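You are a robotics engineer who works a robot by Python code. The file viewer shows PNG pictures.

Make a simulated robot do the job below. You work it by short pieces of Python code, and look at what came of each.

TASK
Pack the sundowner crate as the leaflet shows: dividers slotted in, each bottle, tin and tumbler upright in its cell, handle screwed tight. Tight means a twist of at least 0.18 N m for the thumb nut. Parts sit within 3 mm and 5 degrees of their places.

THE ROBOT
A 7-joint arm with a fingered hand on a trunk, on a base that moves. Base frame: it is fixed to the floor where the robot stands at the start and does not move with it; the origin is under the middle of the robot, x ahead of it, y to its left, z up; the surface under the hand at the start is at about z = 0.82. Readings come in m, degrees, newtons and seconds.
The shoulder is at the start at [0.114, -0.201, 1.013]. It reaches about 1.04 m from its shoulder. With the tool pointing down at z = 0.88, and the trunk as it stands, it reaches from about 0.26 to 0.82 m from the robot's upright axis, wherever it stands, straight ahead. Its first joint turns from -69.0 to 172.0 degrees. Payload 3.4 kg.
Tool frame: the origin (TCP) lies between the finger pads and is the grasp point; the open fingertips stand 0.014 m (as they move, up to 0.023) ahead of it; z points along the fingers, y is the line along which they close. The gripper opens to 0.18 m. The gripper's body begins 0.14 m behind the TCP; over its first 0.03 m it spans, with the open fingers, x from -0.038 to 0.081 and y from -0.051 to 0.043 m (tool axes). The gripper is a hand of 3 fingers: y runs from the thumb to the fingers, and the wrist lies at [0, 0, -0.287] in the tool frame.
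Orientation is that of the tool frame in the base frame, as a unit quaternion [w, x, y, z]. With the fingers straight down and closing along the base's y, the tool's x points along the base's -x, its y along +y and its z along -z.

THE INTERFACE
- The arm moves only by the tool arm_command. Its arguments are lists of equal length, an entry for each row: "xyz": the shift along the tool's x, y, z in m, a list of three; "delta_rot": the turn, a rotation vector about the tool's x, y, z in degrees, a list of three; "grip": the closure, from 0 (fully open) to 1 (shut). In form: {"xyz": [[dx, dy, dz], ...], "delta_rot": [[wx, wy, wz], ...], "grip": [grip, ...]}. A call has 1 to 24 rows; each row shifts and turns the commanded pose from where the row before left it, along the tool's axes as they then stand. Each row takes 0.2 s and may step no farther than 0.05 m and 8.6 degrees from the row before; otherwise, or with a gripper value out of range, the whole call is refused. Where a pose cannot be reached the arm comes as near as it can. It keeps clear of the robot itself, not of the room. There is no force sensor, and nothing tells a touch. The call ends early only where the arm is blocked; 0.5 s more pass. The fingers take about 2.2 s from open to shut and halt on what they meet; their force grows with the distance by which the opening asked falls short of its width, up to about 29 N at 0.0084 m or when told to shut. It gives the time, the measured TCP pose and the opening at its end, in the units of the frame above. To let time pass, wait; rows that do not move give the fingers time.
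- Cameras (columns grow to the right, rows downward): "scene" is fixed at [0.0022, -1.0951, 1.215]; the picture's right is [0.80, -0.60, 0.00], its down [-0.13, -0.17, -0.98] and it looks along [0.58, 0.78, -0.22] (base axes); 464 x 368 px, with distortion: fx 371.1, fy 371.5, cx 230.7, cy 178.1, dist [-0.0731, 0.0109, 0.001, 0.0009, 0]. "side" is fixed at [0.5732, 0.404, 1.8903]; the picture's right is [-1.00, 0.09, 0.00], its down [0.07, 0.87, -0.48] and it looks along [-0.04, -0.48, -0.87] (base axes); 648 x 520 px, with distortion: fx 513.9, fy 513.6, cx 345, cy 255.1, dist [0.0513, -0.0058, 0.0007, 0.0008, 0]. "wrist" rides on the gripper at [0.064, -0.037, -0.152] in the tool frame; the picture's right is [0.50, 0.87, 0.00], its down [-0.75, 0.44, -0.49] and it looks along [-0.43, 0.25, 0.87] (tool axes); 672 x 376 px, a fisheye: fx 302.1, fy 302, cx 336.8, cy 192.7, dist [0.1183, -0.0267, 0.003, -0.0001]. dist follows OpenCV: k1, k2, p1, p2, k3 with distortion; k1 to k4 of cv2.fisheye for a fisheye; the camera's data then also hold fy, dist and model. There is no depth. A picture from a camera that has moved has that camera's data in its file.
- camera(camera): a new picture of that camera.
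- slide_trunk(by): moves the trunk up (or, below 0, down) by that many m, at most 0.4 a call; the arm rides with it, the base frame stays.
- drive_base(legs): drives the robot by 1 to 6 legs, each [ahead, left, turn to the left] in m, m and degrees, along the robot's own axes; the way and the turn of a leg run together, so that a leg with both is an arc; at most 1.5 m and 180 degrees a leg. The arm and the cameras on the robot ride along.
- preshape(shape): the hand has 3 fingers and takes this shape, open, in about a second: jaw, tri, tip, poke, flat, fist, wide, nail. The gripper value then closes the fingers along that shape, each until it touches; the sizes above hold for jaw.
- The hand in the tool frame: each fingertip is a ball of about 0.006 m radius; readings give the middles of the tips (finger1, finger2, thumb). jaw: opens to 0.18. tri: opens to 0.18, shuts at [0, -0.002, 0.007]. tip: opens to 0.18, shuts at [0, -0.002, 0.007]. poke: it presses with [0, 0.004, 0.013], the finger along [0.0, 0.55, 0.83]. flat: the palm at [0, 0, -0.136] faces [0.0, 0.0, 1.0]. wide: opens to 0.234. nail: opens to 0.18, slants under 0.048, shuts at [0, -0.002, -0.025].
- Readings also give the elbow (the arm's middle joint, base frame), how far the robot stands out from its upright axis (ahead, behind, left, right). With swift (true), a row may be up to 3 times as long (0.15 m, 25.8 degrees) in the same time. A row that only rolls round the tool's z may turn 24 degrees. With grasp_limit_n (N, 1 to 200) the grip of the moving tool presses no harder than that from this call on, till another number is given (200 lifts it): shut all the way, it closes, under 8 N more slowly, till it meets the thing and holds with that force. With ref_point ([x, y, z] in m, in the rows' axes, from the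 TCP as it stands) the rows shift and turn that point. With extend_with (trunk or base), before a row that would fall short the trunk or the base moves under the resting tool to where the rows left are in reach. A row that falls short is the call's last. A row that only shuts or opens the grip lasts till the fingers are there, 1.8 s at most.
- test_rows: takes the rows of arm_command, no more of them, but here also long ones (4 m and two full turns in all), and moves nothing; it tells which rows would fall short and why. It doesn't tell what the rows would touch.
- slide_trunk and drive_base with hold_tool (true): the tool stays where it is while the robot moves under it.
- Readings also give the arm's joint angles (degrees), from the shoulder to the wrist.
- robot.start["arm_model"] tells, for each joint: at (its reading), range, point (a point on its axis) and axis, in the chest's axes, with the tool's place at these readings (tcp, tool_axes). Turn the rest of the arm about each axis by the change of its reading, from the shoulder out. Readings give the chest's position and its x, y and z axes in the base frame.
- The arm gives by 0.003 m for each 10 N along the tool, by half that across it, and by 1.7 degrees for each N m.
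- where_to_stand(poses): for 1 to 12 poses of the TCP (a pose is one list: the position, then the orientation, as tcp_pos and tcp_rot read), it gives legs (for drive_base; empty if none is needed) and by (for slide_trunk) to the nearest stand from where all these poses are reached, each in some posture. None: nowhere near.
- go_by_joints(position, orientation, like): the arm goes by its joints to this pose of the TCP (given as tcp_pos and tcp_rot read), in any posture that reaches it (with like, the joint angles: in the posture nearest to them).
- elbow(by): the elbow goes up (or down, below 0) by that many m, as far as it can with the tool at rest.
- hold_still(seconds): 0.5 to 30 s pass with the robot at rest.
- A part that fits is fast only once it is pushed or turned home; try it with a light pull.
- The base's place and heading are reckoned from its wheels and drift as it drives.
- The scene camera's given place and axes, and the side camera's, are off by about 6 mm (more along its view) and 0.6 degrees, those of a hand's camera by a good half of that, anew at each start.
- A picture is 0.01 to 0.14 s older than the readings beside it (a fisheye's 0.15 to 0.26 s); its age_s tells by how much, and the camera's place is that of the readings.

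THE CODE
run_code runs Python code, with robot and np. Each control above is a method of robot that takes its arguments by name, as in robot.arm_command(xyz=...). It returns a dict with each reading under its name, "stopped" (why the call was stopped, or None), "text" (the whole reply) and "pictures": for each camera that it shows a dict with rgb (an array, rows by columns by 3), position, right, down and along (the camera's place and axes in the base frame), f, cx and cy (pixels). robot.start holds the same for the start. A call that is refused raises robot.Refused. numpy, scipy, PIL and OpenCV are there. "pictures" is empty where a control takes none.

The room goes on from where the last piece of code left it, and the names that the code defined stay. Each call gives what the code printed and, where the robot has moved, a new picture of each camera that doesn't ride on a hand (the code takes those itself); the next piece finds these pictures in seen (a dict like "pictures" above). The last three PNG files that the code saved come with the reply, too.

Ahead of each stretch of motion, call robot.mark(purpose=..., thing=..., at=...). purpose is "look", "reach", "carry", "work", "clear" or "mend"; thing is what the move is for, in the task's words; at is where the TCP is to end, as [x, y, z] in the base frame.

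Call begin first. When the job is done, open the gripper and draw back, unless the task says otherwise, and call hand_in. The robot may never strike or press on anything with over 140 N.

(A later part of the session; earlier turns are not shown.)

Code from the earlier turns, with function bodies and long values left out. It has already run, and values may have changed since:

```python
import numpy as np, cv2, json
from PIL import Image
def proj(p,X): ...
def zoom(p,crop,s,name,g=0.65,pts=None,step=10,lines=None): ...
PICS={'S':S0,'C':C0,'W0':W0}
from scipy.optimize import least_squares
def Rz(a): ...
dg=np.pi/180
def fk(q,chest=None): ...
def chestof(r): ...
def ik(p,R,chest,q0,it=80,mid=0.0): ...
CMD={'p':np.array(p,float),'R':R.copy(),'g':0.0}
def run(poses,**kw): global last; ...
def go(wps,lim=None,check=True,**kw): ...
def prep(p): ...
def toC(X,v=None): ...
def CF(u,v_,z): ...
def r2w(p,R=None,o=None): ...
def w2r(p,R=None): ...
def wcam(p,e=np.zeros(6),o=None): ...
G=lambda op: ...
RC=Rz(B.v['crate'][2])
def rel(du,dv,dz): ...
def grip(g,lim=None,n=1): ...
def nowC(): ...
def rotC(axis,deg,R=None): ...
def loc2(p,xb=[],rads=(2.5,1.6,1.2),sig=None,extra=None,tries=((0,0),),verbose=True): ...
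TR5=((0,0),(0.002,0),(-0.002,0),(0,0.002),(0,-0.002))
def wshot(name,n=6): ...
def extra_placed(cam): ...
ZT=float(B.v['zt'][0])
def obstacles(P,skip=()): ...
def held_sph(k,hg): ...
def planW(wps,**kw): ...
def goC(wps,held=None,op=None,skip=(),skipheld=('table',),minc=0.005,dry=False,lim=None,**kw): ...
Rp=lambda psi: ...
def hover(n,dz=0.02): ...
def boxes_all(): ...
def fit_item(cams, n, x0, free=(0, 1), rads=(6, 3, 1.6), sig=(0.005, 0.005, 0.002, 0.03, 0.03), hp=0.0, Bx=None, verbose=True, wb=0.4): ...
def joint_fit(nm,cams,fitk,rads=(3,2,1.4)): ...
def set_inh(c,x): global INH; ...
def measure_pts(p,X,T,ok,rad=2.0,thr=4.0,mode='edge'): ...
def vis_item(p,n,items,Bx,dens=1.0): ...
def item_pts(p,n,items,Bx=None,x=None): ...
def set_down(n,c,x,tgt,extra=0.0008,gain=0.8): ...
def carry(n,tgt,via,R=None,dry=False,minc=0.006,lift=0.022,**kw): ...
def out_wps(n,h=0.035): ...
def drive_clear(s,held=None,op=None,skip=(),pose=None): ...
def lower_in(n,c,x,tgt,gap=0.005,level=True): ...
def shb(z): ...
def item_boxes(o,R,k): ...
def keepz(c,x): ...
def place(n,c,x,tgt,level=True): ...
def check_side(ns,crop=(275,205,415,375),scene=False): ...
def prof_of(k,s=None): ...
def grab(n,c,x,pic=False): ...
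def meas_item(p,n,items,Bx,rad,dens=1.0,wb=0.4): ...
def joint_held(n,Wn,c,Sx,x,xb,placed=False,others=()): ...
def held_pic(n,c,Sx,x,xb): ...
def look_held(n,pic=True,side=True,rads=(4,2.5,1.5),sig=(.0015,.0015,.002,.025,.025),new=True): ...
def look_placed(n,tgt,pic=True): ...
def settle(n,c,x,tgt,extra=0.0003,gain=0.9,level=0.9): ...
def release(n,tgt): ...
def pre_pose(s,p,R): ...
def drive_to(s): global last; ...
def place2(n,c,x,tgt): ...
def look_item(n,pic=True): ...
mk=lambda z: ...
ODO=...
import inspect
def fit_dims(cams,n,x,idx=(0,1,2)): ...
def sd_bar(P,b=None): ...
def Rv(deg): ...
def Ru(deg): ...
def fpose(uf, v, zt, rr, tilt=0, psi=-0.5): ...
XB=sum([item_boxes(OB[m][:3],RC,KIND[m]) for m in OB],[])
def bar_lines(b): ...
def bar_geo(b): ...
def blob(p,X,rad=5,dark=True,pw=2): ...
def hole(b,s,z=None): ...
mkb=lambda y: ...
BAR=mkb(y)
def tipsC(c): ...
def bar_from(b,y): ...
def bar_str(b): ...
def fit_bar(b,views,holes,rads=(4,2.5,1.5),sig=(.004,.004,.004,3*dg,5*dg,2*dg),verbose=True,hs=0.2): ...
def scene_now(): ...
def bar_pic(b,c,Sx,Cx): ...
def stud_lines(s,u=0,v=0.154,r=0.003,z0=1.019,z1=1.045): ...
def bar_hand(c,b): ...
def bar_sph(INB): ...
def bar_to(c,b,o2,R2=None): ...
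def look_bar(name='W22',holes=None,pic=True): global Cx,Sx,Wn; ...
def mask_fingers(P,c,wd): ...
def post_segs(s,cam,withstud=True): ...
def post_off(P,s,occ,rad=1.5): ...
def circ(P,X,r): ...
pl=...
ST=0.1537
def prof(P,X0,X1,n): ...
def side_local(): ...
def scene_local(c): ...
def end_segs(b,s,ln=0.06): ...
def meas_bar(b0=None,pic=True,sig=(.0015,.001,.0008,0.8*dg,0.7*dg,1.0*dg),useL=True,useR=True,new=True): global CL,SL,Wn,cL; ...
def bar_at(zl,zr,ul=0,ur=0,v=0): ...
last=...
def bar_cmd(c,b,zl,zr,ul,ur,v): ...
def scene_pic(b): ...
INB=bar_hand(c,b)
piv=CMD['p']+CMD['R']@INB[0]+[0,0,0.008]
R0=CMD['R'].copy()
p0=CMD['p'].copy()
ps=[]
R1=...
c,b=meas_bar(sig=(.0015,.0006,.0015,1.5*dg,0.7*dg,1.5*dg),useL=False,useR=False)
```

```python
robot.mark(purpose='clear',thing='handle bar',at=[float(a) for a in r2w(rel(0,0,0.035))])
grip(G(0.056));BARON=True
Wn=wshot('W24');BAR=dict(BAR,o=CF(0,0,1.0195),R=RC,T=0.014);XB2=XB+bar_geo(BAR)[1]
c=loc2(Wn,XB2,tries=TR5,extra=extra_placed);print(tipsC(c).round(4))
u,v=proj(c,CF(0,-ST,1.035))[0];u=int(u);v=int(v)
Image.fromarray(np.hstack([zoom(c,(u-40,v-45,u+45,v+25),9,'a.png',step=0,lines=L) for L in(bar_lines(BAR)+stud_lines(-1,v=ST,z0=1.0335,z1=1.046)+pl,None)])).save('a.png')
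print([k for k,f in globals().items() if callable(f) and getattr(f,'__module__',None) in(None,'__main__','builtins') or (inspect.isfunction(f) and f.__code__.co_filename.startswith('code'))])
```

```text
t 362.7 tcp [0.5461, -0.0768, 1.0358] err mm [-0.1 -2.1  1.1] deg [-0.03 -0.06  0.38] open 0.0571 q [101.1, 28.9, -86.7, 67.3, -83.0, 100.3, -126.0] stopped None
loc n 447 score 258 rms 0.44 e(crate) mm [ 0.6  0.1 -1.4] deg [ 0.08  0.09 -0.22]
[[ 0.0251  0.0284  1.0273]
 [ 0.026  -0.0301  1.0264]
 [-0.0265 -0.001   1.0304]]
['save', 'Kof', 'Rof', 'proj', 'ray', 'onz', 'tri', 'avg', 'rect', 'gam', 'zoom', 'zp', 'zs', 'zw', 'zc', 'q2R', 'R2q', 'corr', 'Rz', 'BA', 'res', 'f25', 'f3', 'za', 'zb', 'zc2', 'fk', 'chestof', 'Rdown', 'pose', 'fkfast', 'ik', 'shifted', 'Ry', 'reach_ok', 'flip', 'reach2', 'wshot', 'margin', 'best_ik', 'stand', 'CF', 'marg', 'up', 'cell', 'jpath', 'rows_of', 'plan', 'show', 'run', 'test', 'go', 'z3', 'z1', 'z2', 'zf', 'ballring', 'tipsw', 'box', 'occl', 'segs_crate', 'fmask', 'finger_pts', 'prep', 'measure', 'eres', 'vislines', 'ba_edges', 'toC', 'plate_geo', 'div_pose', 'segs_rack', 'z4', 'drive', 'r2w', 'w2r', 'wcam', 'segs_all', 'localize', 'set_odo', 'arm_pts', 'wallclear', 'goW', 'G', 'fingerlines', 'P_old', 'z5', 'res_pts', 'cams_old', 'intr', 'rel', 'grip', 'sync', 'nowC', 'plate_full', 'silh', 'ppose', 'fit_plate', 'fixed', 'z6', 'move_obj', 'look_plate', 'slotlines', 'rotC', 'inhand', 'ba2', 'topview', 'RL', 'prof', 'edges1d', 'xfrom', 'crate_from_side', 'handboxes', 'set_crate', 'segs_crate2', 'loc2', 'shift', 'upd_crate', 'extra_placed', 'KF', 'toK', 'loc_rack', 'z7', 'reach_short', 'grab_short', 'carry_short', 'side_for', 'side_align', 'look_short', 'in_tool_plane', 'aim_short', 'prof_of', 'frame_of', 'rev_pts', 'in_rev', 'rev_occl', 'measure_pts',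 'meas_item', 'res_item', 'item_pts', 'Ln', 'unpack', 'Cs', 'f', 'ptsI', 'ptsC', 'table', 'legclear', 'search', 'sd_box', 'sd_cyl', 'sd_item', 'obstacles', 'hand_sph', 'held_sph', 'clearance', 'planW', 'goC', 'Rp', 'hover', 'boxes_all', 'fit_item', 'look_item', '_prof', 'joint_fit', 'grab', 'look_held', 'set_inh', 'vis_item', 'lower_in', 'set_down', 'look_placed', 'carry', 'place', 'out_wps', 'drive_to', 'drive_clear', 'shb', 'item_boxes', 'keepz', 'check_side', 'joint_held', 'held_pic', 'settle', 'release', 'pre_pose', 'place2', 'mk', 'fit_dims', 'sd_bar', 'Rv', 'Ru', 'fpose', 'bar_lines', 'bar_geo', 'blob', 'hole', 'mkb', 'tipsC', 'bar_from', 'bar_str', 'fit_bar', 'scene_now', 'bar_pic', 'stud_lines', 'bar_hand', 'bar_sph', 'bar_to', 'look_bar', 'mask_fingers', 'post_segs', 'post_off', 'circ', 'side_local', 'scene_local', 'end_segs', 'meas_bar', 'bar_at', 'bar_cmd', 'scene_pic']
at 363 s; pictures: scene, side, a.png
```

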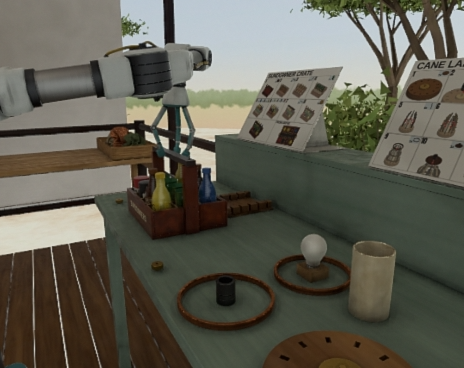

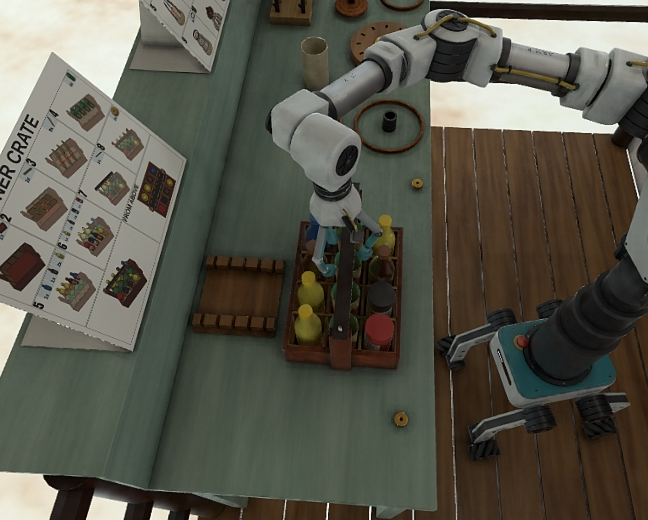

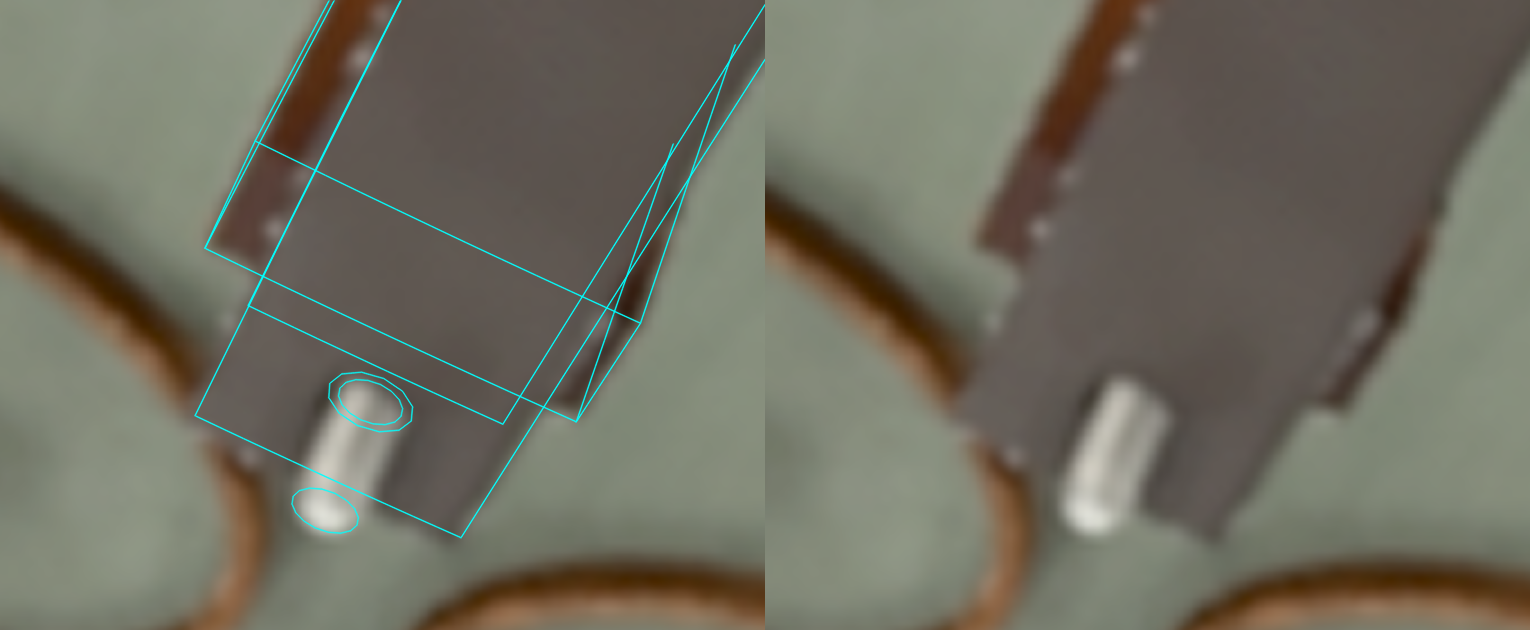

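```python
def qat(P,psi,q0=None):
    q=np.array(last['joint angles'] if q0 is None else q0,float);p_,R_=w2r(P,Rp(psi));return ik(p_,R_,chestof(last),q)
print(last["joints allow a turn about the tool's z of"],last['joint angles'])
NUT={'L':CF(-0.1273,0.2557,ZT),'R':CF(-0.1561,-0.3303,ZT)}
for nm,P in[('nL',NUT['L']+[0,0,0.0145]),('nR',NUT['R']+[0,0,0.0145]),('sL',CF(0,ST,1.06)),('sR',CF(0,-ST,1.06))]:
    q,e=qat(P,0);print(nm,q.round(0),round(e,5))
k_=nowC()
wps=[(CF(k_[0]-0.002,k_[1],1.062),None,None,0.014),(CF(-0.08,0.16,1.065),Rp(22),None),(CF(-0.1273,0.2557,0.99),Rp(40),G(0.05)),(CF(-0.1273,0.2557,0.868),Rp(40),None,0.03)]
ps=goC(wps,dry=True,vstart=0.008,vend=0.006,skip=('bar',),blend=0.04)
print([toC(r2w(p[0])).round(3).tolist() for p in ps])
```

```text
[300.0, -40.0] [101.1, 28.9, -86.7, 67.3, -83.0, 100.3, -126.0]
nL [  87.   -4.  -94.   56.  -93.   83. -104.] 0.0
nR [  84.   86.  -94.  115.  -96.   78. -135.] 1e-05
sL [ 104.    6.  -88.   47.  -85.  100. -123.] 0.0
sR [ 104.   49.  -86.   82.  -85.  103. -131.] 1e-05
15 rows; clearance mm: [('hand-table', 32, 'row14'), ('hand-stud', 35, 'row5'), ('hand-post', 37, 'row5'), ('hand-brR', 41, 'row0'), ('hand-yRn', 43, 'row0')]
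every row is in reach
fingertips at the last pose, as now bent (base frame): [[0.451, 0.23, 0.861], [0.481, 0.181, 0.861], [0.421, 0.179, 0.861]]
[[0.008, 0.001, 1.047], [0.005, 0.004, 1.06], [-0.006, 0.023, 1.062], [-0.022, 0.054, 1.063], [-0.041, 0.089, 1.064], [-0.06, 0.124, 1.064], [-0.079, 0.158, 1.059], [-0.095, 0.19, 1.042], [-0.109, 0.219, 1.019], [-0.122, 0.244, 0.993], [-0.127, 0.254, 0.966], [-0.127, 0.256, 0.936], [-0.127, 0.256, 0.906], [-0.127, 0.256, 0.88], [-0.127, 0.256, 0.868]]
at 363 s; pictures: scene, side
```

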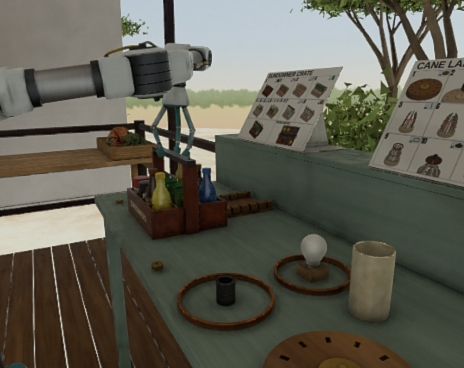

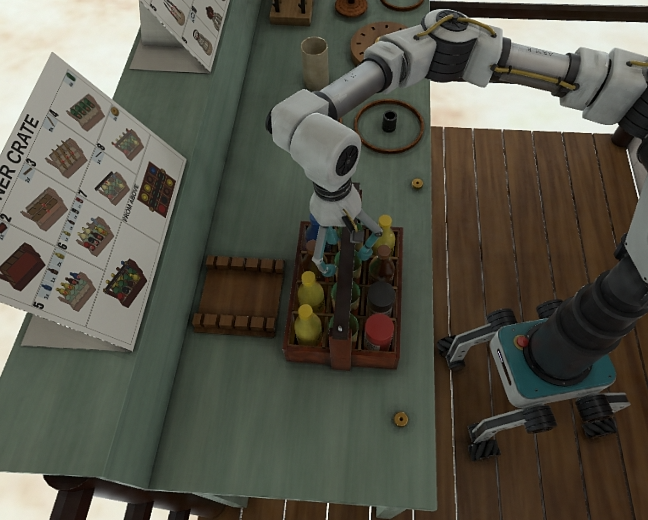

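```python
def arm_clear(P,psi):
    q,e=qat(P,psi);pts=fk(q,chestof(last))[2];X=np.concatenate([np.linspace(pts[i],pts[i+1],15) for i in range(1,6)]);X=np.array([r2w(a) for a in X]);D=obstacles(X)
    return sorted([(round(float(v.min()),3),k) for k,v in D.items()])[:3]
print(arm_clear(NUT['L']+[0,0,0.0145],35),arm_clear(NUT['R']+[0,0,0.0145],28))
assert arm_clear(NUT['L']+[0,0,0.0145],35)[0][0]>0.11
wps=[(CF(k_[0]-0.002,k_[1],1.062),None,None,0.014),(CF(-0.08,0.16,1.065),Rp(20),None),(CF(-0.1273,0.2557,0.99),Rp(35),G(0.05)),(CF(-0.1273,0.2557,0.866),Rp(35),None,0.03)]
ps=goC(wps,dry=True,vstart=0.008,vend=0.006,skip=('bar',),blend=0.04)
robot.mark(purpose='reach',thing='thumb nut',at=[float(a) for a in NUT['L']+[0,0,0.0145]])
run(ps)
Wn=wshot('W25');c=prep(wcam(Wn));print(toC(c['tcp']))
def ring(o,r,z,R=np.eye(3)):return [o+R@np.array([r*np.cos(t),r*np.sin(t),z]) for t in np.linspace(0,2*np.pi,25)]
u,v=proj(c,NUT['L']+[0,0,0.006])[0];u=int(u);v=int(v)
Image.fromarray(np.hstack([zoom(c,(u-40,v-40,u+40,v+40),9,'a.png',step=0,lines=L) for L in([ring(NUT['L'],0.0145,0),ring(NUT['L'],0.0145,0.012)],None)])).save('a.png')
zoom(c,(0,0,672,376),2,'b.png',step=0)
```

```text
[(0.145, 'bar'), (0.151, 'post'), (0.152, 'stud')] [(0.215, 'bar'), (0.222, 'post'), (0.234, 'stud')]
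15 rows; clearance mm: [('hand-table', 30, 'row14'), ('hand-stud', 35, 'row5'), ('hand-post', 37, 'row5'), ('hand-brR', 42, 'row0'), ('hand-yRn', 43, 'row0')]
every row is in reach
fingertips at the last pose, as now bent (base frame): [[0.454, 0.23, 0.859], [0.479, 0.178, 0.859], [0.42, 0.181, 0.859]]
t 366.9 tcp [0.4516, 0.1978, 0.867] err mm [-1.5 -1.2  1. ] deg [-0.16 -0.04  0.43] open 0.0492 q [89.2, -2.7, -92.8, 58.9, -92.4, 85.7, -138.2] stopped None
[-0.1286  0.2534  0.867 ]
at 367 s; pictures: scene, side, a.png, b.png
```

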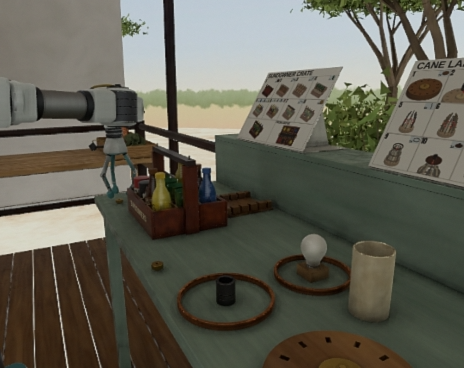

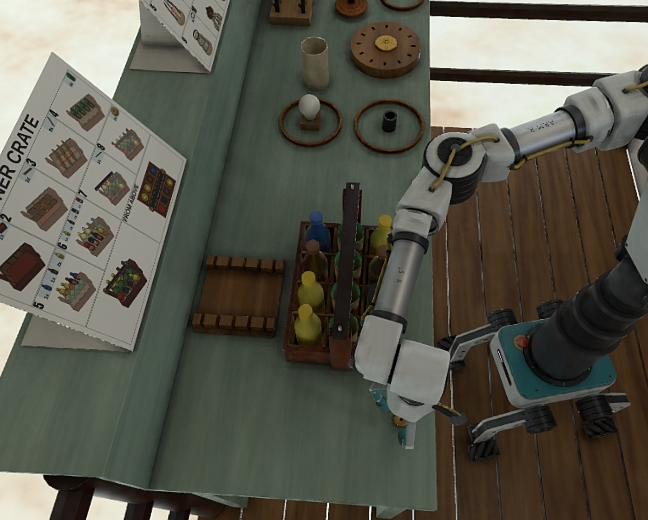

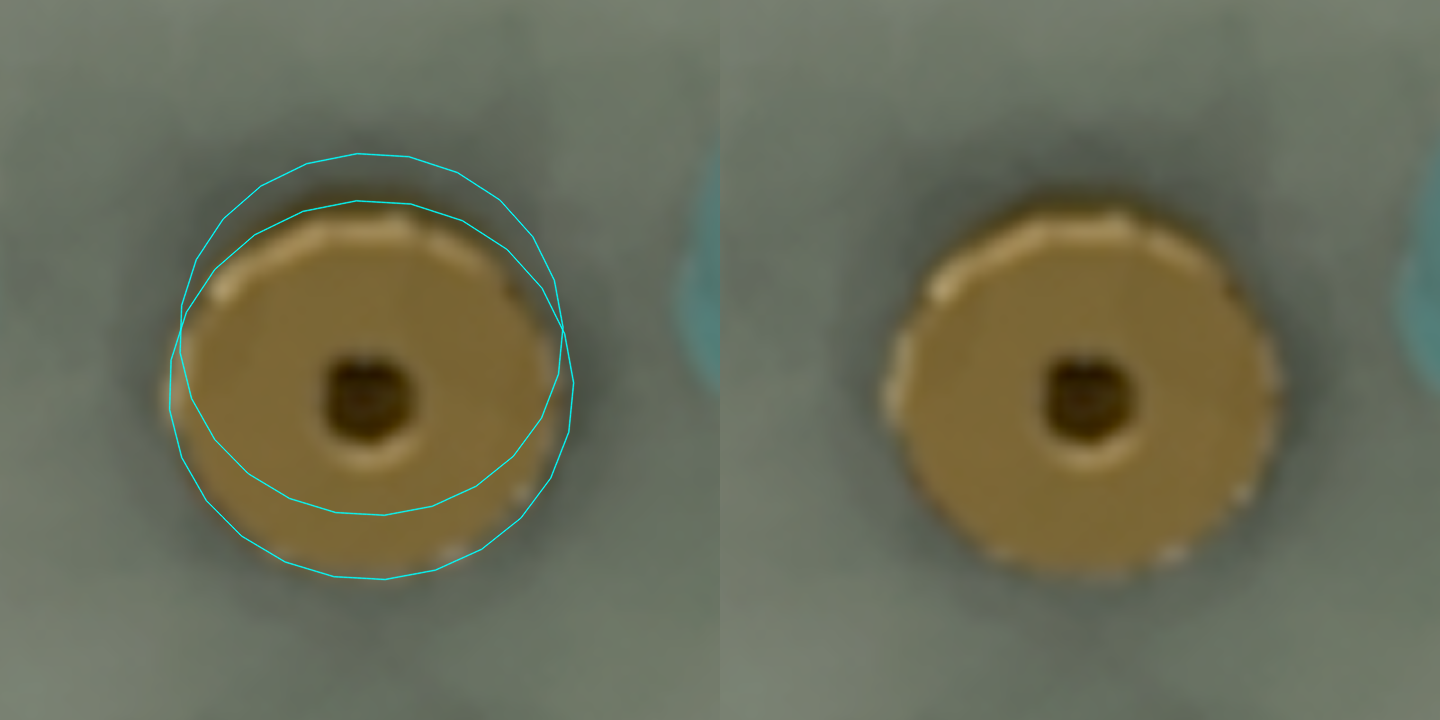

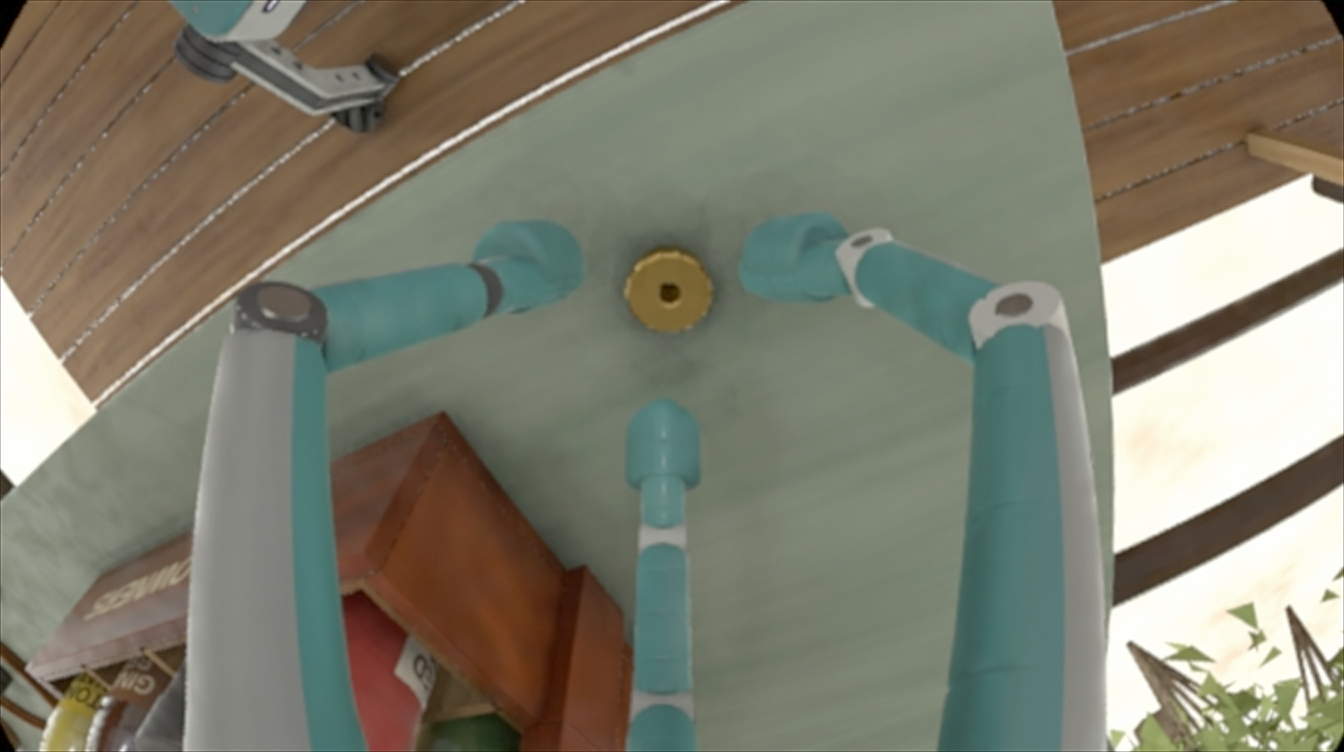

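```python
ims=[]
for P,hw in[(wcam(PICS['W20']),16),(wcam(PICS['W22']),16),(wcam(PICS['W14']),16),(scene_now(),12)]:
    u,v=proj(P,NUT['R']+[0,0,0.006])[0];u=int(round(u));v=int(round(v))
    if v>360 or v<10:print('out',u,v)
    ims.append(np.vstack([zoom(P,(u-hw,v-hw,u+hw,v+hw),384//(2*hw),'a.png',step=0,lines=L) for L in([ring(NUT['R'],0.0142,0),ring(NUT['R'],0.0142,0.012)],None)]))
Image.fromarray(np.hstack(ims)).save('a.png')
```

```text
at 367 s; pictures: a.png
```

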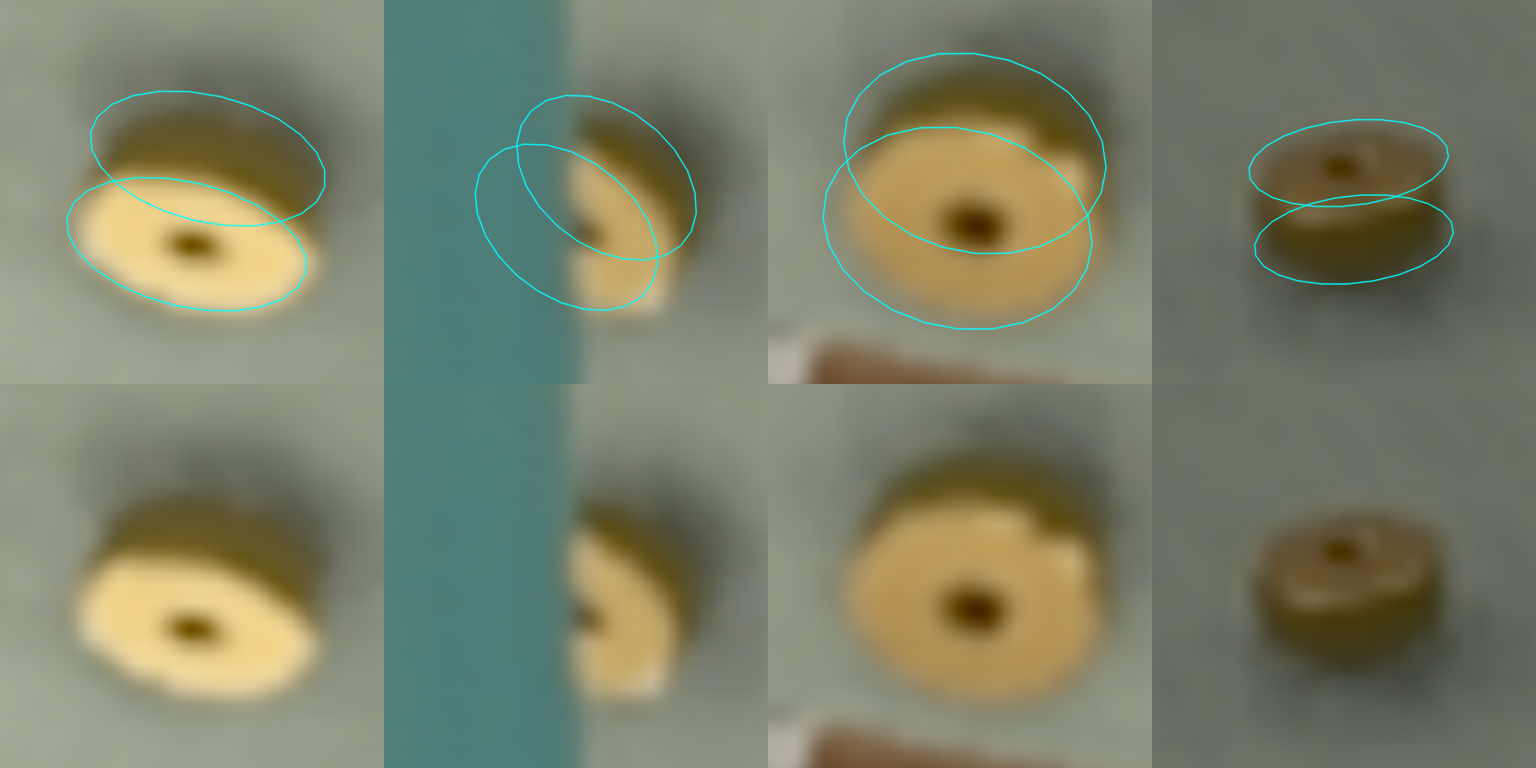

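```python
NH,NR,NC=0.0105,0.0140,0.001
def nut_pts(P,o,R=np.eye(3),n=72,r=None):
    r=NR if r is None else r;a=np.linspace(0,2*np.pi,n,endpoint=False);D=np.c_[np.cos(a),np.sin(a),0*a]@R.T;T=np.c_[-np.sin(a),np.cos(a),0*a]@R.T
    X=o+D*r+R[:,2]*(NH-NC);return X,T,D
def fit_nut(P,o,R=np.eye(3),rads=(4,2.5,1.5),free=(0,1),sig=(.003,.003,.001),freeR=False,verbose=True):
    y=np.zeros(4);fr=list(free)+([3] if freeR else []);sg=np.r_[sig,0.001]
    for rad in rads:
        X,T,D=nut_pts(P,o+y[:3],R,r=NR+y[3]);M=measure_pts(P,X,T,np.ones(len(X),bool),rad);I=M[:,0].astype(int)
        view=(P['position']-o)/np.linalg.norm(P['position']-o);w_=np.where(D[I]@view>0.1,0.4,1.0)*M[:,5]
        def f(z):
            yy=y.copy();yy[fr]=z;X=nut_pts(P,o+yy[:3],R,r=NR+yy[3])[0];return np.r_[((proj(P,X[I])-M[:,1:3])*M[:,3:5]).sum(1)*w_/0.5,z/sg[fr]]
        r=least_squares(f,y[fr],x_scale=0.002,loss='soft_l1');y[fr]=r.x
    if verbose:print('nut',toC(o+y[:3]).round(4),'r',round(NR+y[3],4),'n',len(M),'rms',round(r.fun[:len(M)].std()*0.5,2))
    return o+y[:3]
def nut_lines(o,R=np.eye(3)):return [ring(o,NR,NC,R),ring(o,NR,NH-NC,R),ring(o,0.0035,NH-NC,R)]
def nut_pic(P,o,R=np.eye(3),extra=[],hw=45,name='a.png',s=8):
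    u,v=proj(P,o+[0,0,0.006])[0];u=int(u);v=int(v)
    Image.fromarray(np.hstack([zoom(P,(u-hw,v-hw,u+hw,v+hw),s,name,step=0,lines=L) for L in(nut_lines(o,R)+extra,None)])).save(name)
on=fit_nut(c,NUT['L'],freeR=True);nut_pic(c,on,hw=35,s=10)
c2=loc2(Wn,XB2,tries=TR5,extra=extra_placed);on2=fit_nut(c2,NUT['L'],freeR=True)
print(RC.T@(on-c['tcp']),RC.T@(on2-c2['tcp']),tipsC(c).round(4),c['tips'])
```

```text
nut [-0.1264  0.2548  0.8224] r 0.014 n 72 rms 0.24
loc n 81 score 61 rms 0.28 e(crate) mm [ 0.2 -0.3 -2.5] deg [ 0.01  0.05 -0.07]
nut [-0.1271  0.2549  0.8224] r 0.0138 n 72 rms 0.24
[ 0.0022  0.0014 -0.0446] [ 0.0013  0.0018 -0.0421] [[-0.1311  0.2849  0.8592]
 [-0.0996  0.2403  0.8604]
 [-0.1548  0.2342  0.8587]] [[ 0.0271  0.0162  0.0077]
 [-0.0275  0.0161  0.0066]
 [-0.0005 -0.0325  0.0083]]
at 367 s; pictures: a.png
```

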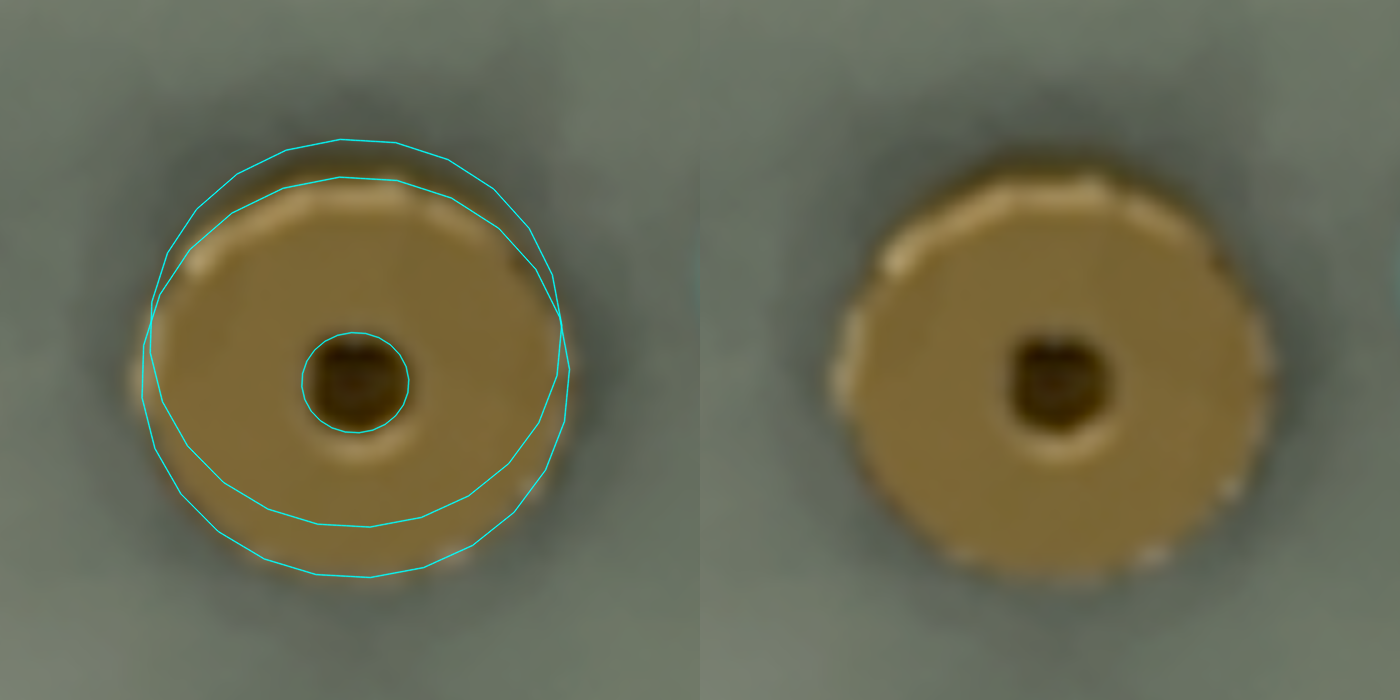

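```python
d=np.array([0.0017,0.0016,0.8367-CMD['p'][2]]);print(d)
go([(rel(d[0],d[1],d[2]*0.45),None,G(0.041),0.01),(rel(*d),None,G(0.039),0.008)],vstart=0.005,vend=0.002,blend=0.003)
Wn=wshot('W25');c=prep(wcam(Wn));on=fit_nut(c,on,freeR=True);c2=loc2(Wn,XB2,tries=TR5,extra=extra_placed);on2=fit_nut(c2,on,freeR=True)
print(RC.T@(on-c['tcp']),RC.T@(on2-c2['tcp']),(tipsC(c)[:,2]-ZT).round(4),(tipsC(c2)[:,2]-ZT).round(4),c['tips'])
nut_pic(c,on,hw=70,s=5)
```

```text
[ 0.0017  0.0016 -0.0293]
t 368.2 tcp [0.4534, 0.1983, 0.8354] err mm [-1.6 -2.  -1.3] deg [-0.16 -0.04  0.43] open 0.0397 q [86.9, -3.3, -94.0, 56.9, -93.6, 83.6, -139.2] stopped None
nut [-0.127   0.2552  0.8224] r 0.0139 n 69 rms 0.31
loc n 54 score 45 rms 0.26 e(crate) mm [ 0.6  0.3 -0.4] deg [ 0.02  0.03 -0.12]
nut [-0.1265  0.2556  0.8224] r 0.0138 n 60 rms 0.3
[-0.0018  0.0007 -0.0144] [-0.0019  0.0008 -0.014 ] [0.0078 0.0075 0.0069] [0.0074 0.0071 0.0064] [[ 0.0213  0.0128  0.0066]
 [-0.0218  0.0139  0.007 ]
 [ 0.0007 -0.0269  0.0076]]
at 368 s; pictures: scene, side, a.png
```

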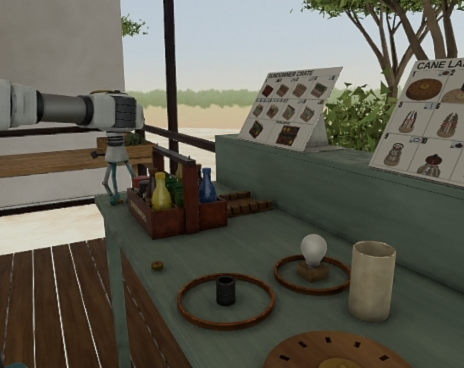

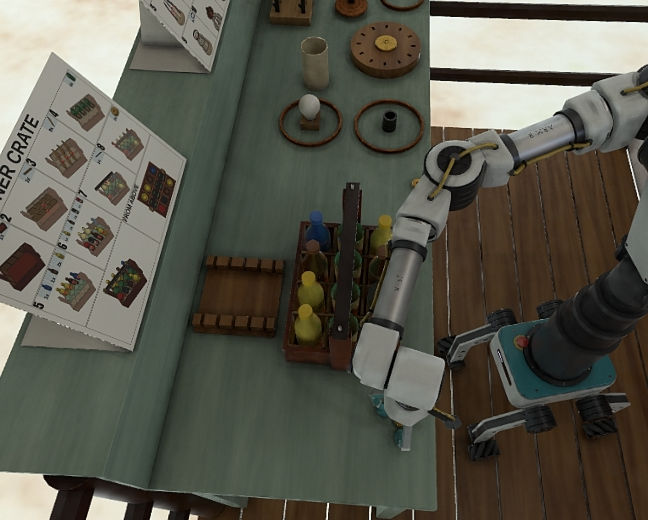

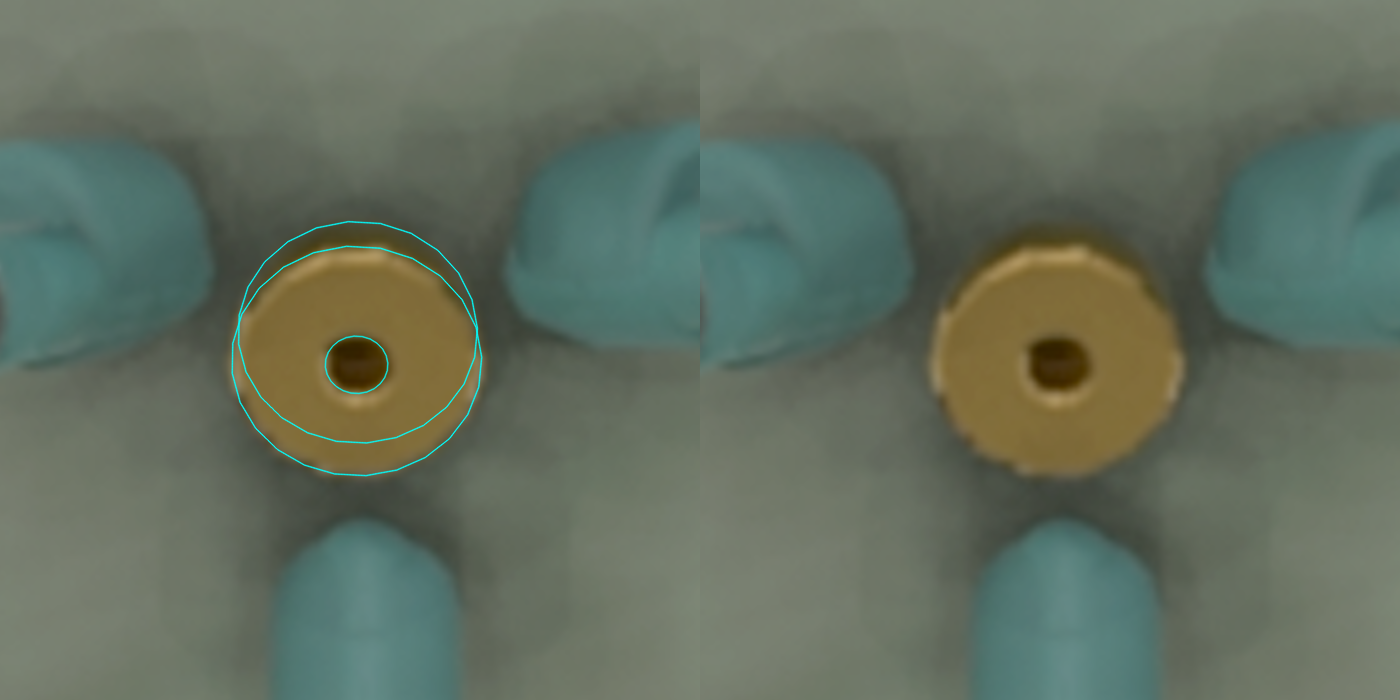

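```python
run([(CMD['p'],CMD['R'],G(0.033)),(CMD['p'],CMD['R'],G(0.028)),(CMD['p'],CMD['R'],1.0)],grasp_limit_n=8)
def nut_inhand(pic=True,name='W26',extra=[]):
    Wn=wshot(name);c=prep(wcam(Wn));o0=c['tcp']+c['R']@INN;Rn=c['R']@np.diag([1,-1,-1.])
    o=fit_nut(c,o0,Rn,freeR=True);print('in hand',(c['R'].T@(o-c['tcp'])*1e3).round(1),'tips',(c['tips']*1e3).round(1).tolist(),'radii',(np.hypot(c['tips'][:,0],c['tips'][:,1])*1e3).round(1))
    if pic:nut_pic(c,o,Rn,extra,hw=55,s=7)
    return Wn,c,o
INN=np.array([0,0,0.0135]);Wn,c,o=nut_inhand()
```

```text
t 369.9 tcp [0.4534, 0.1984, 0.8351] err mm [-1.6 -1.9 -1.6] deg [-0.16 -0.04  0.43] open 0.0277 q [86.9, -3.3, -94.0, 56.9, -93.6, 83.5, -139.2] stopped None
nut [-0.1245  0.2544  0.823 ] r 0.0139 n 23 rms 0.21
in hand [-0.6  0.5 13.5] tips [[15.1, 7.5, 5.8], [-14.9, 7.4, 6.9], [-0.5, -17.7, 5.9]] radii [16.9 16.6 17.7]
at 370 s; pictures: scene, side, a.png
```

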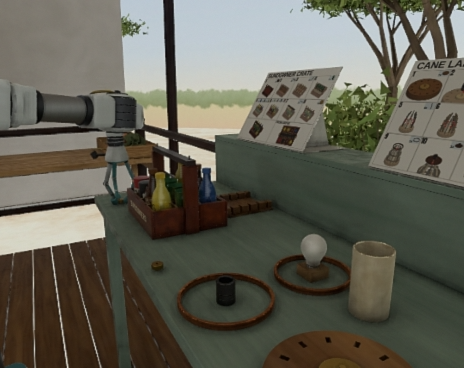

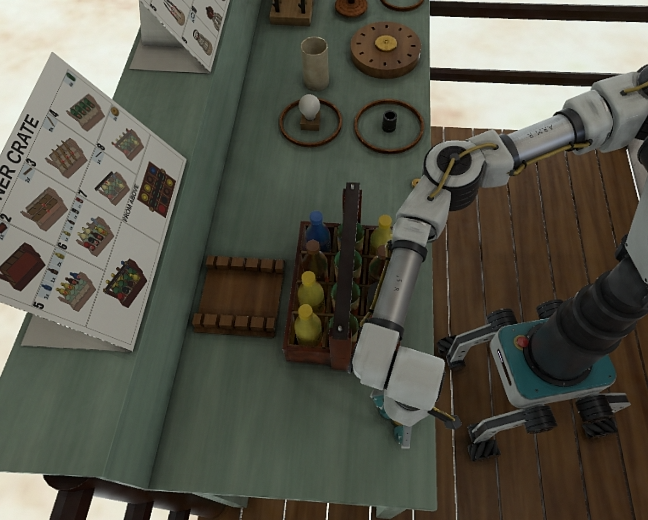

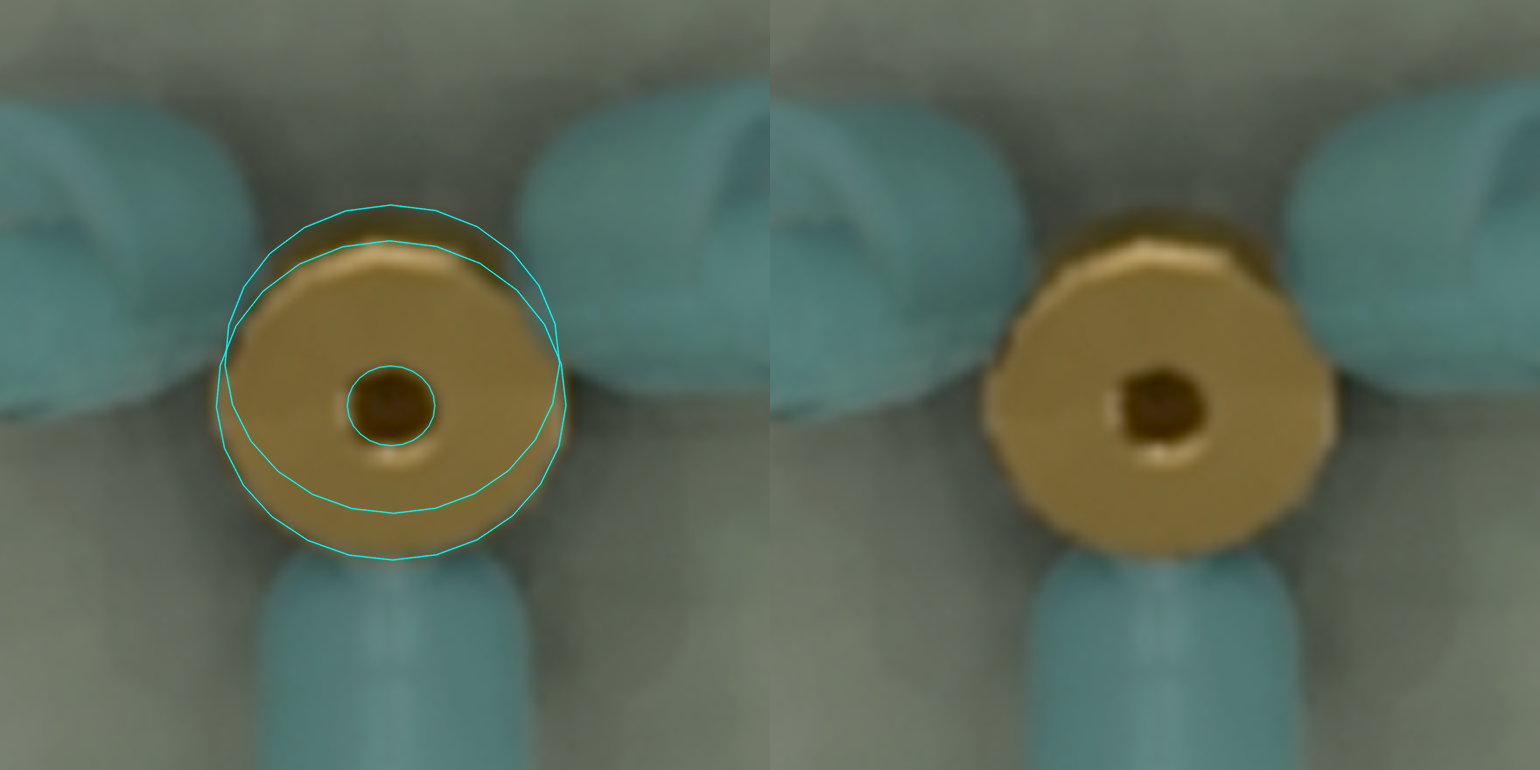

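```python
INN=np.array([0,0,0.0122]);k_=nowC()
robot.mark(purpose='carry',thing='thumb nut',at=[float(a) for a in CF(0,ST,1.056)])
nsph=np.array([[0.008*np.cos(a),0.008*np.sin(a),0.007,0.0065] for a in np.arange(0,6.28,0.78)])
wps=[(CF(k_[0],k_[1],k_[2]+0.03),None,None,0.014),(CF(-0.085,0.225,1.09),None,None),(CF(-0.001,ST+0.001,1.125),None,None,0.03),(CF(0,ST+0.001,1.103),None,None,0.012)]
goC(wps,held=nsph,op=0.028,skip=('table',),vstart=0.005,vend=0.005,blend=0.05)
Wn=wshot('W27');c=loc2(Wn,XB2,tries=TR5,extra=extra_placed);print(toC(c['tcp']).round(4))
Rn=c['R']@np.diag([1,-1,-1.]);o=fit_nut(c,c['tcp']+c['R']@INN,Rn,freeR=True);print('in hand',(c['R'].T@(o-c['tcp'])*1e3).round(1),c['tips'])
nut_pic(c,o,Rn,bar_lines(BAR)+stud_lines(1,v=ST,z0=1.0335,z1=1.046)+pl,hw=75,s=5)
zoom(c,(0,0,672,376),2,'b.png',step=0)
```

```text
15 rows; clearance mm: [('hand-bar', 43, 'row5'), ('load-stud', 45, 'row14'), ('hand-stud', 47, 'row14'), ('hand-post', 51, 'row5'), ('load-bar', 58, 'row14')]
t 373.5 tcp [0.5609, 0.0768, 1.1027] err mm [-1.5 -2.  -0.3] deg [-0.16 -0.04  0.43] open 0.0263 q [106.9, 4.9, -85.4, 44.0, -84.9, 103.7, -159.7] stopped None
loc n 349 score 217 rms 0.41 e(crate) mm [ 0.4 -0.4  2.2] deg [-0.09 -0.25 -0.18]
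[-0.0006  0.1527  1.1046]
nut [-0.0001  0.1532  1.0924] r 0.0137 n 21 rms 0.34
in hand [ 0.3  0.6 12.2] [[ 0.0149  0.0084  0.0069]
 [-0.0139  0.0081  0.0076]
 [-0.0005 -0.0177  0.0059]]
at 374 s; pictures: scene, side, a.png, b.png
```

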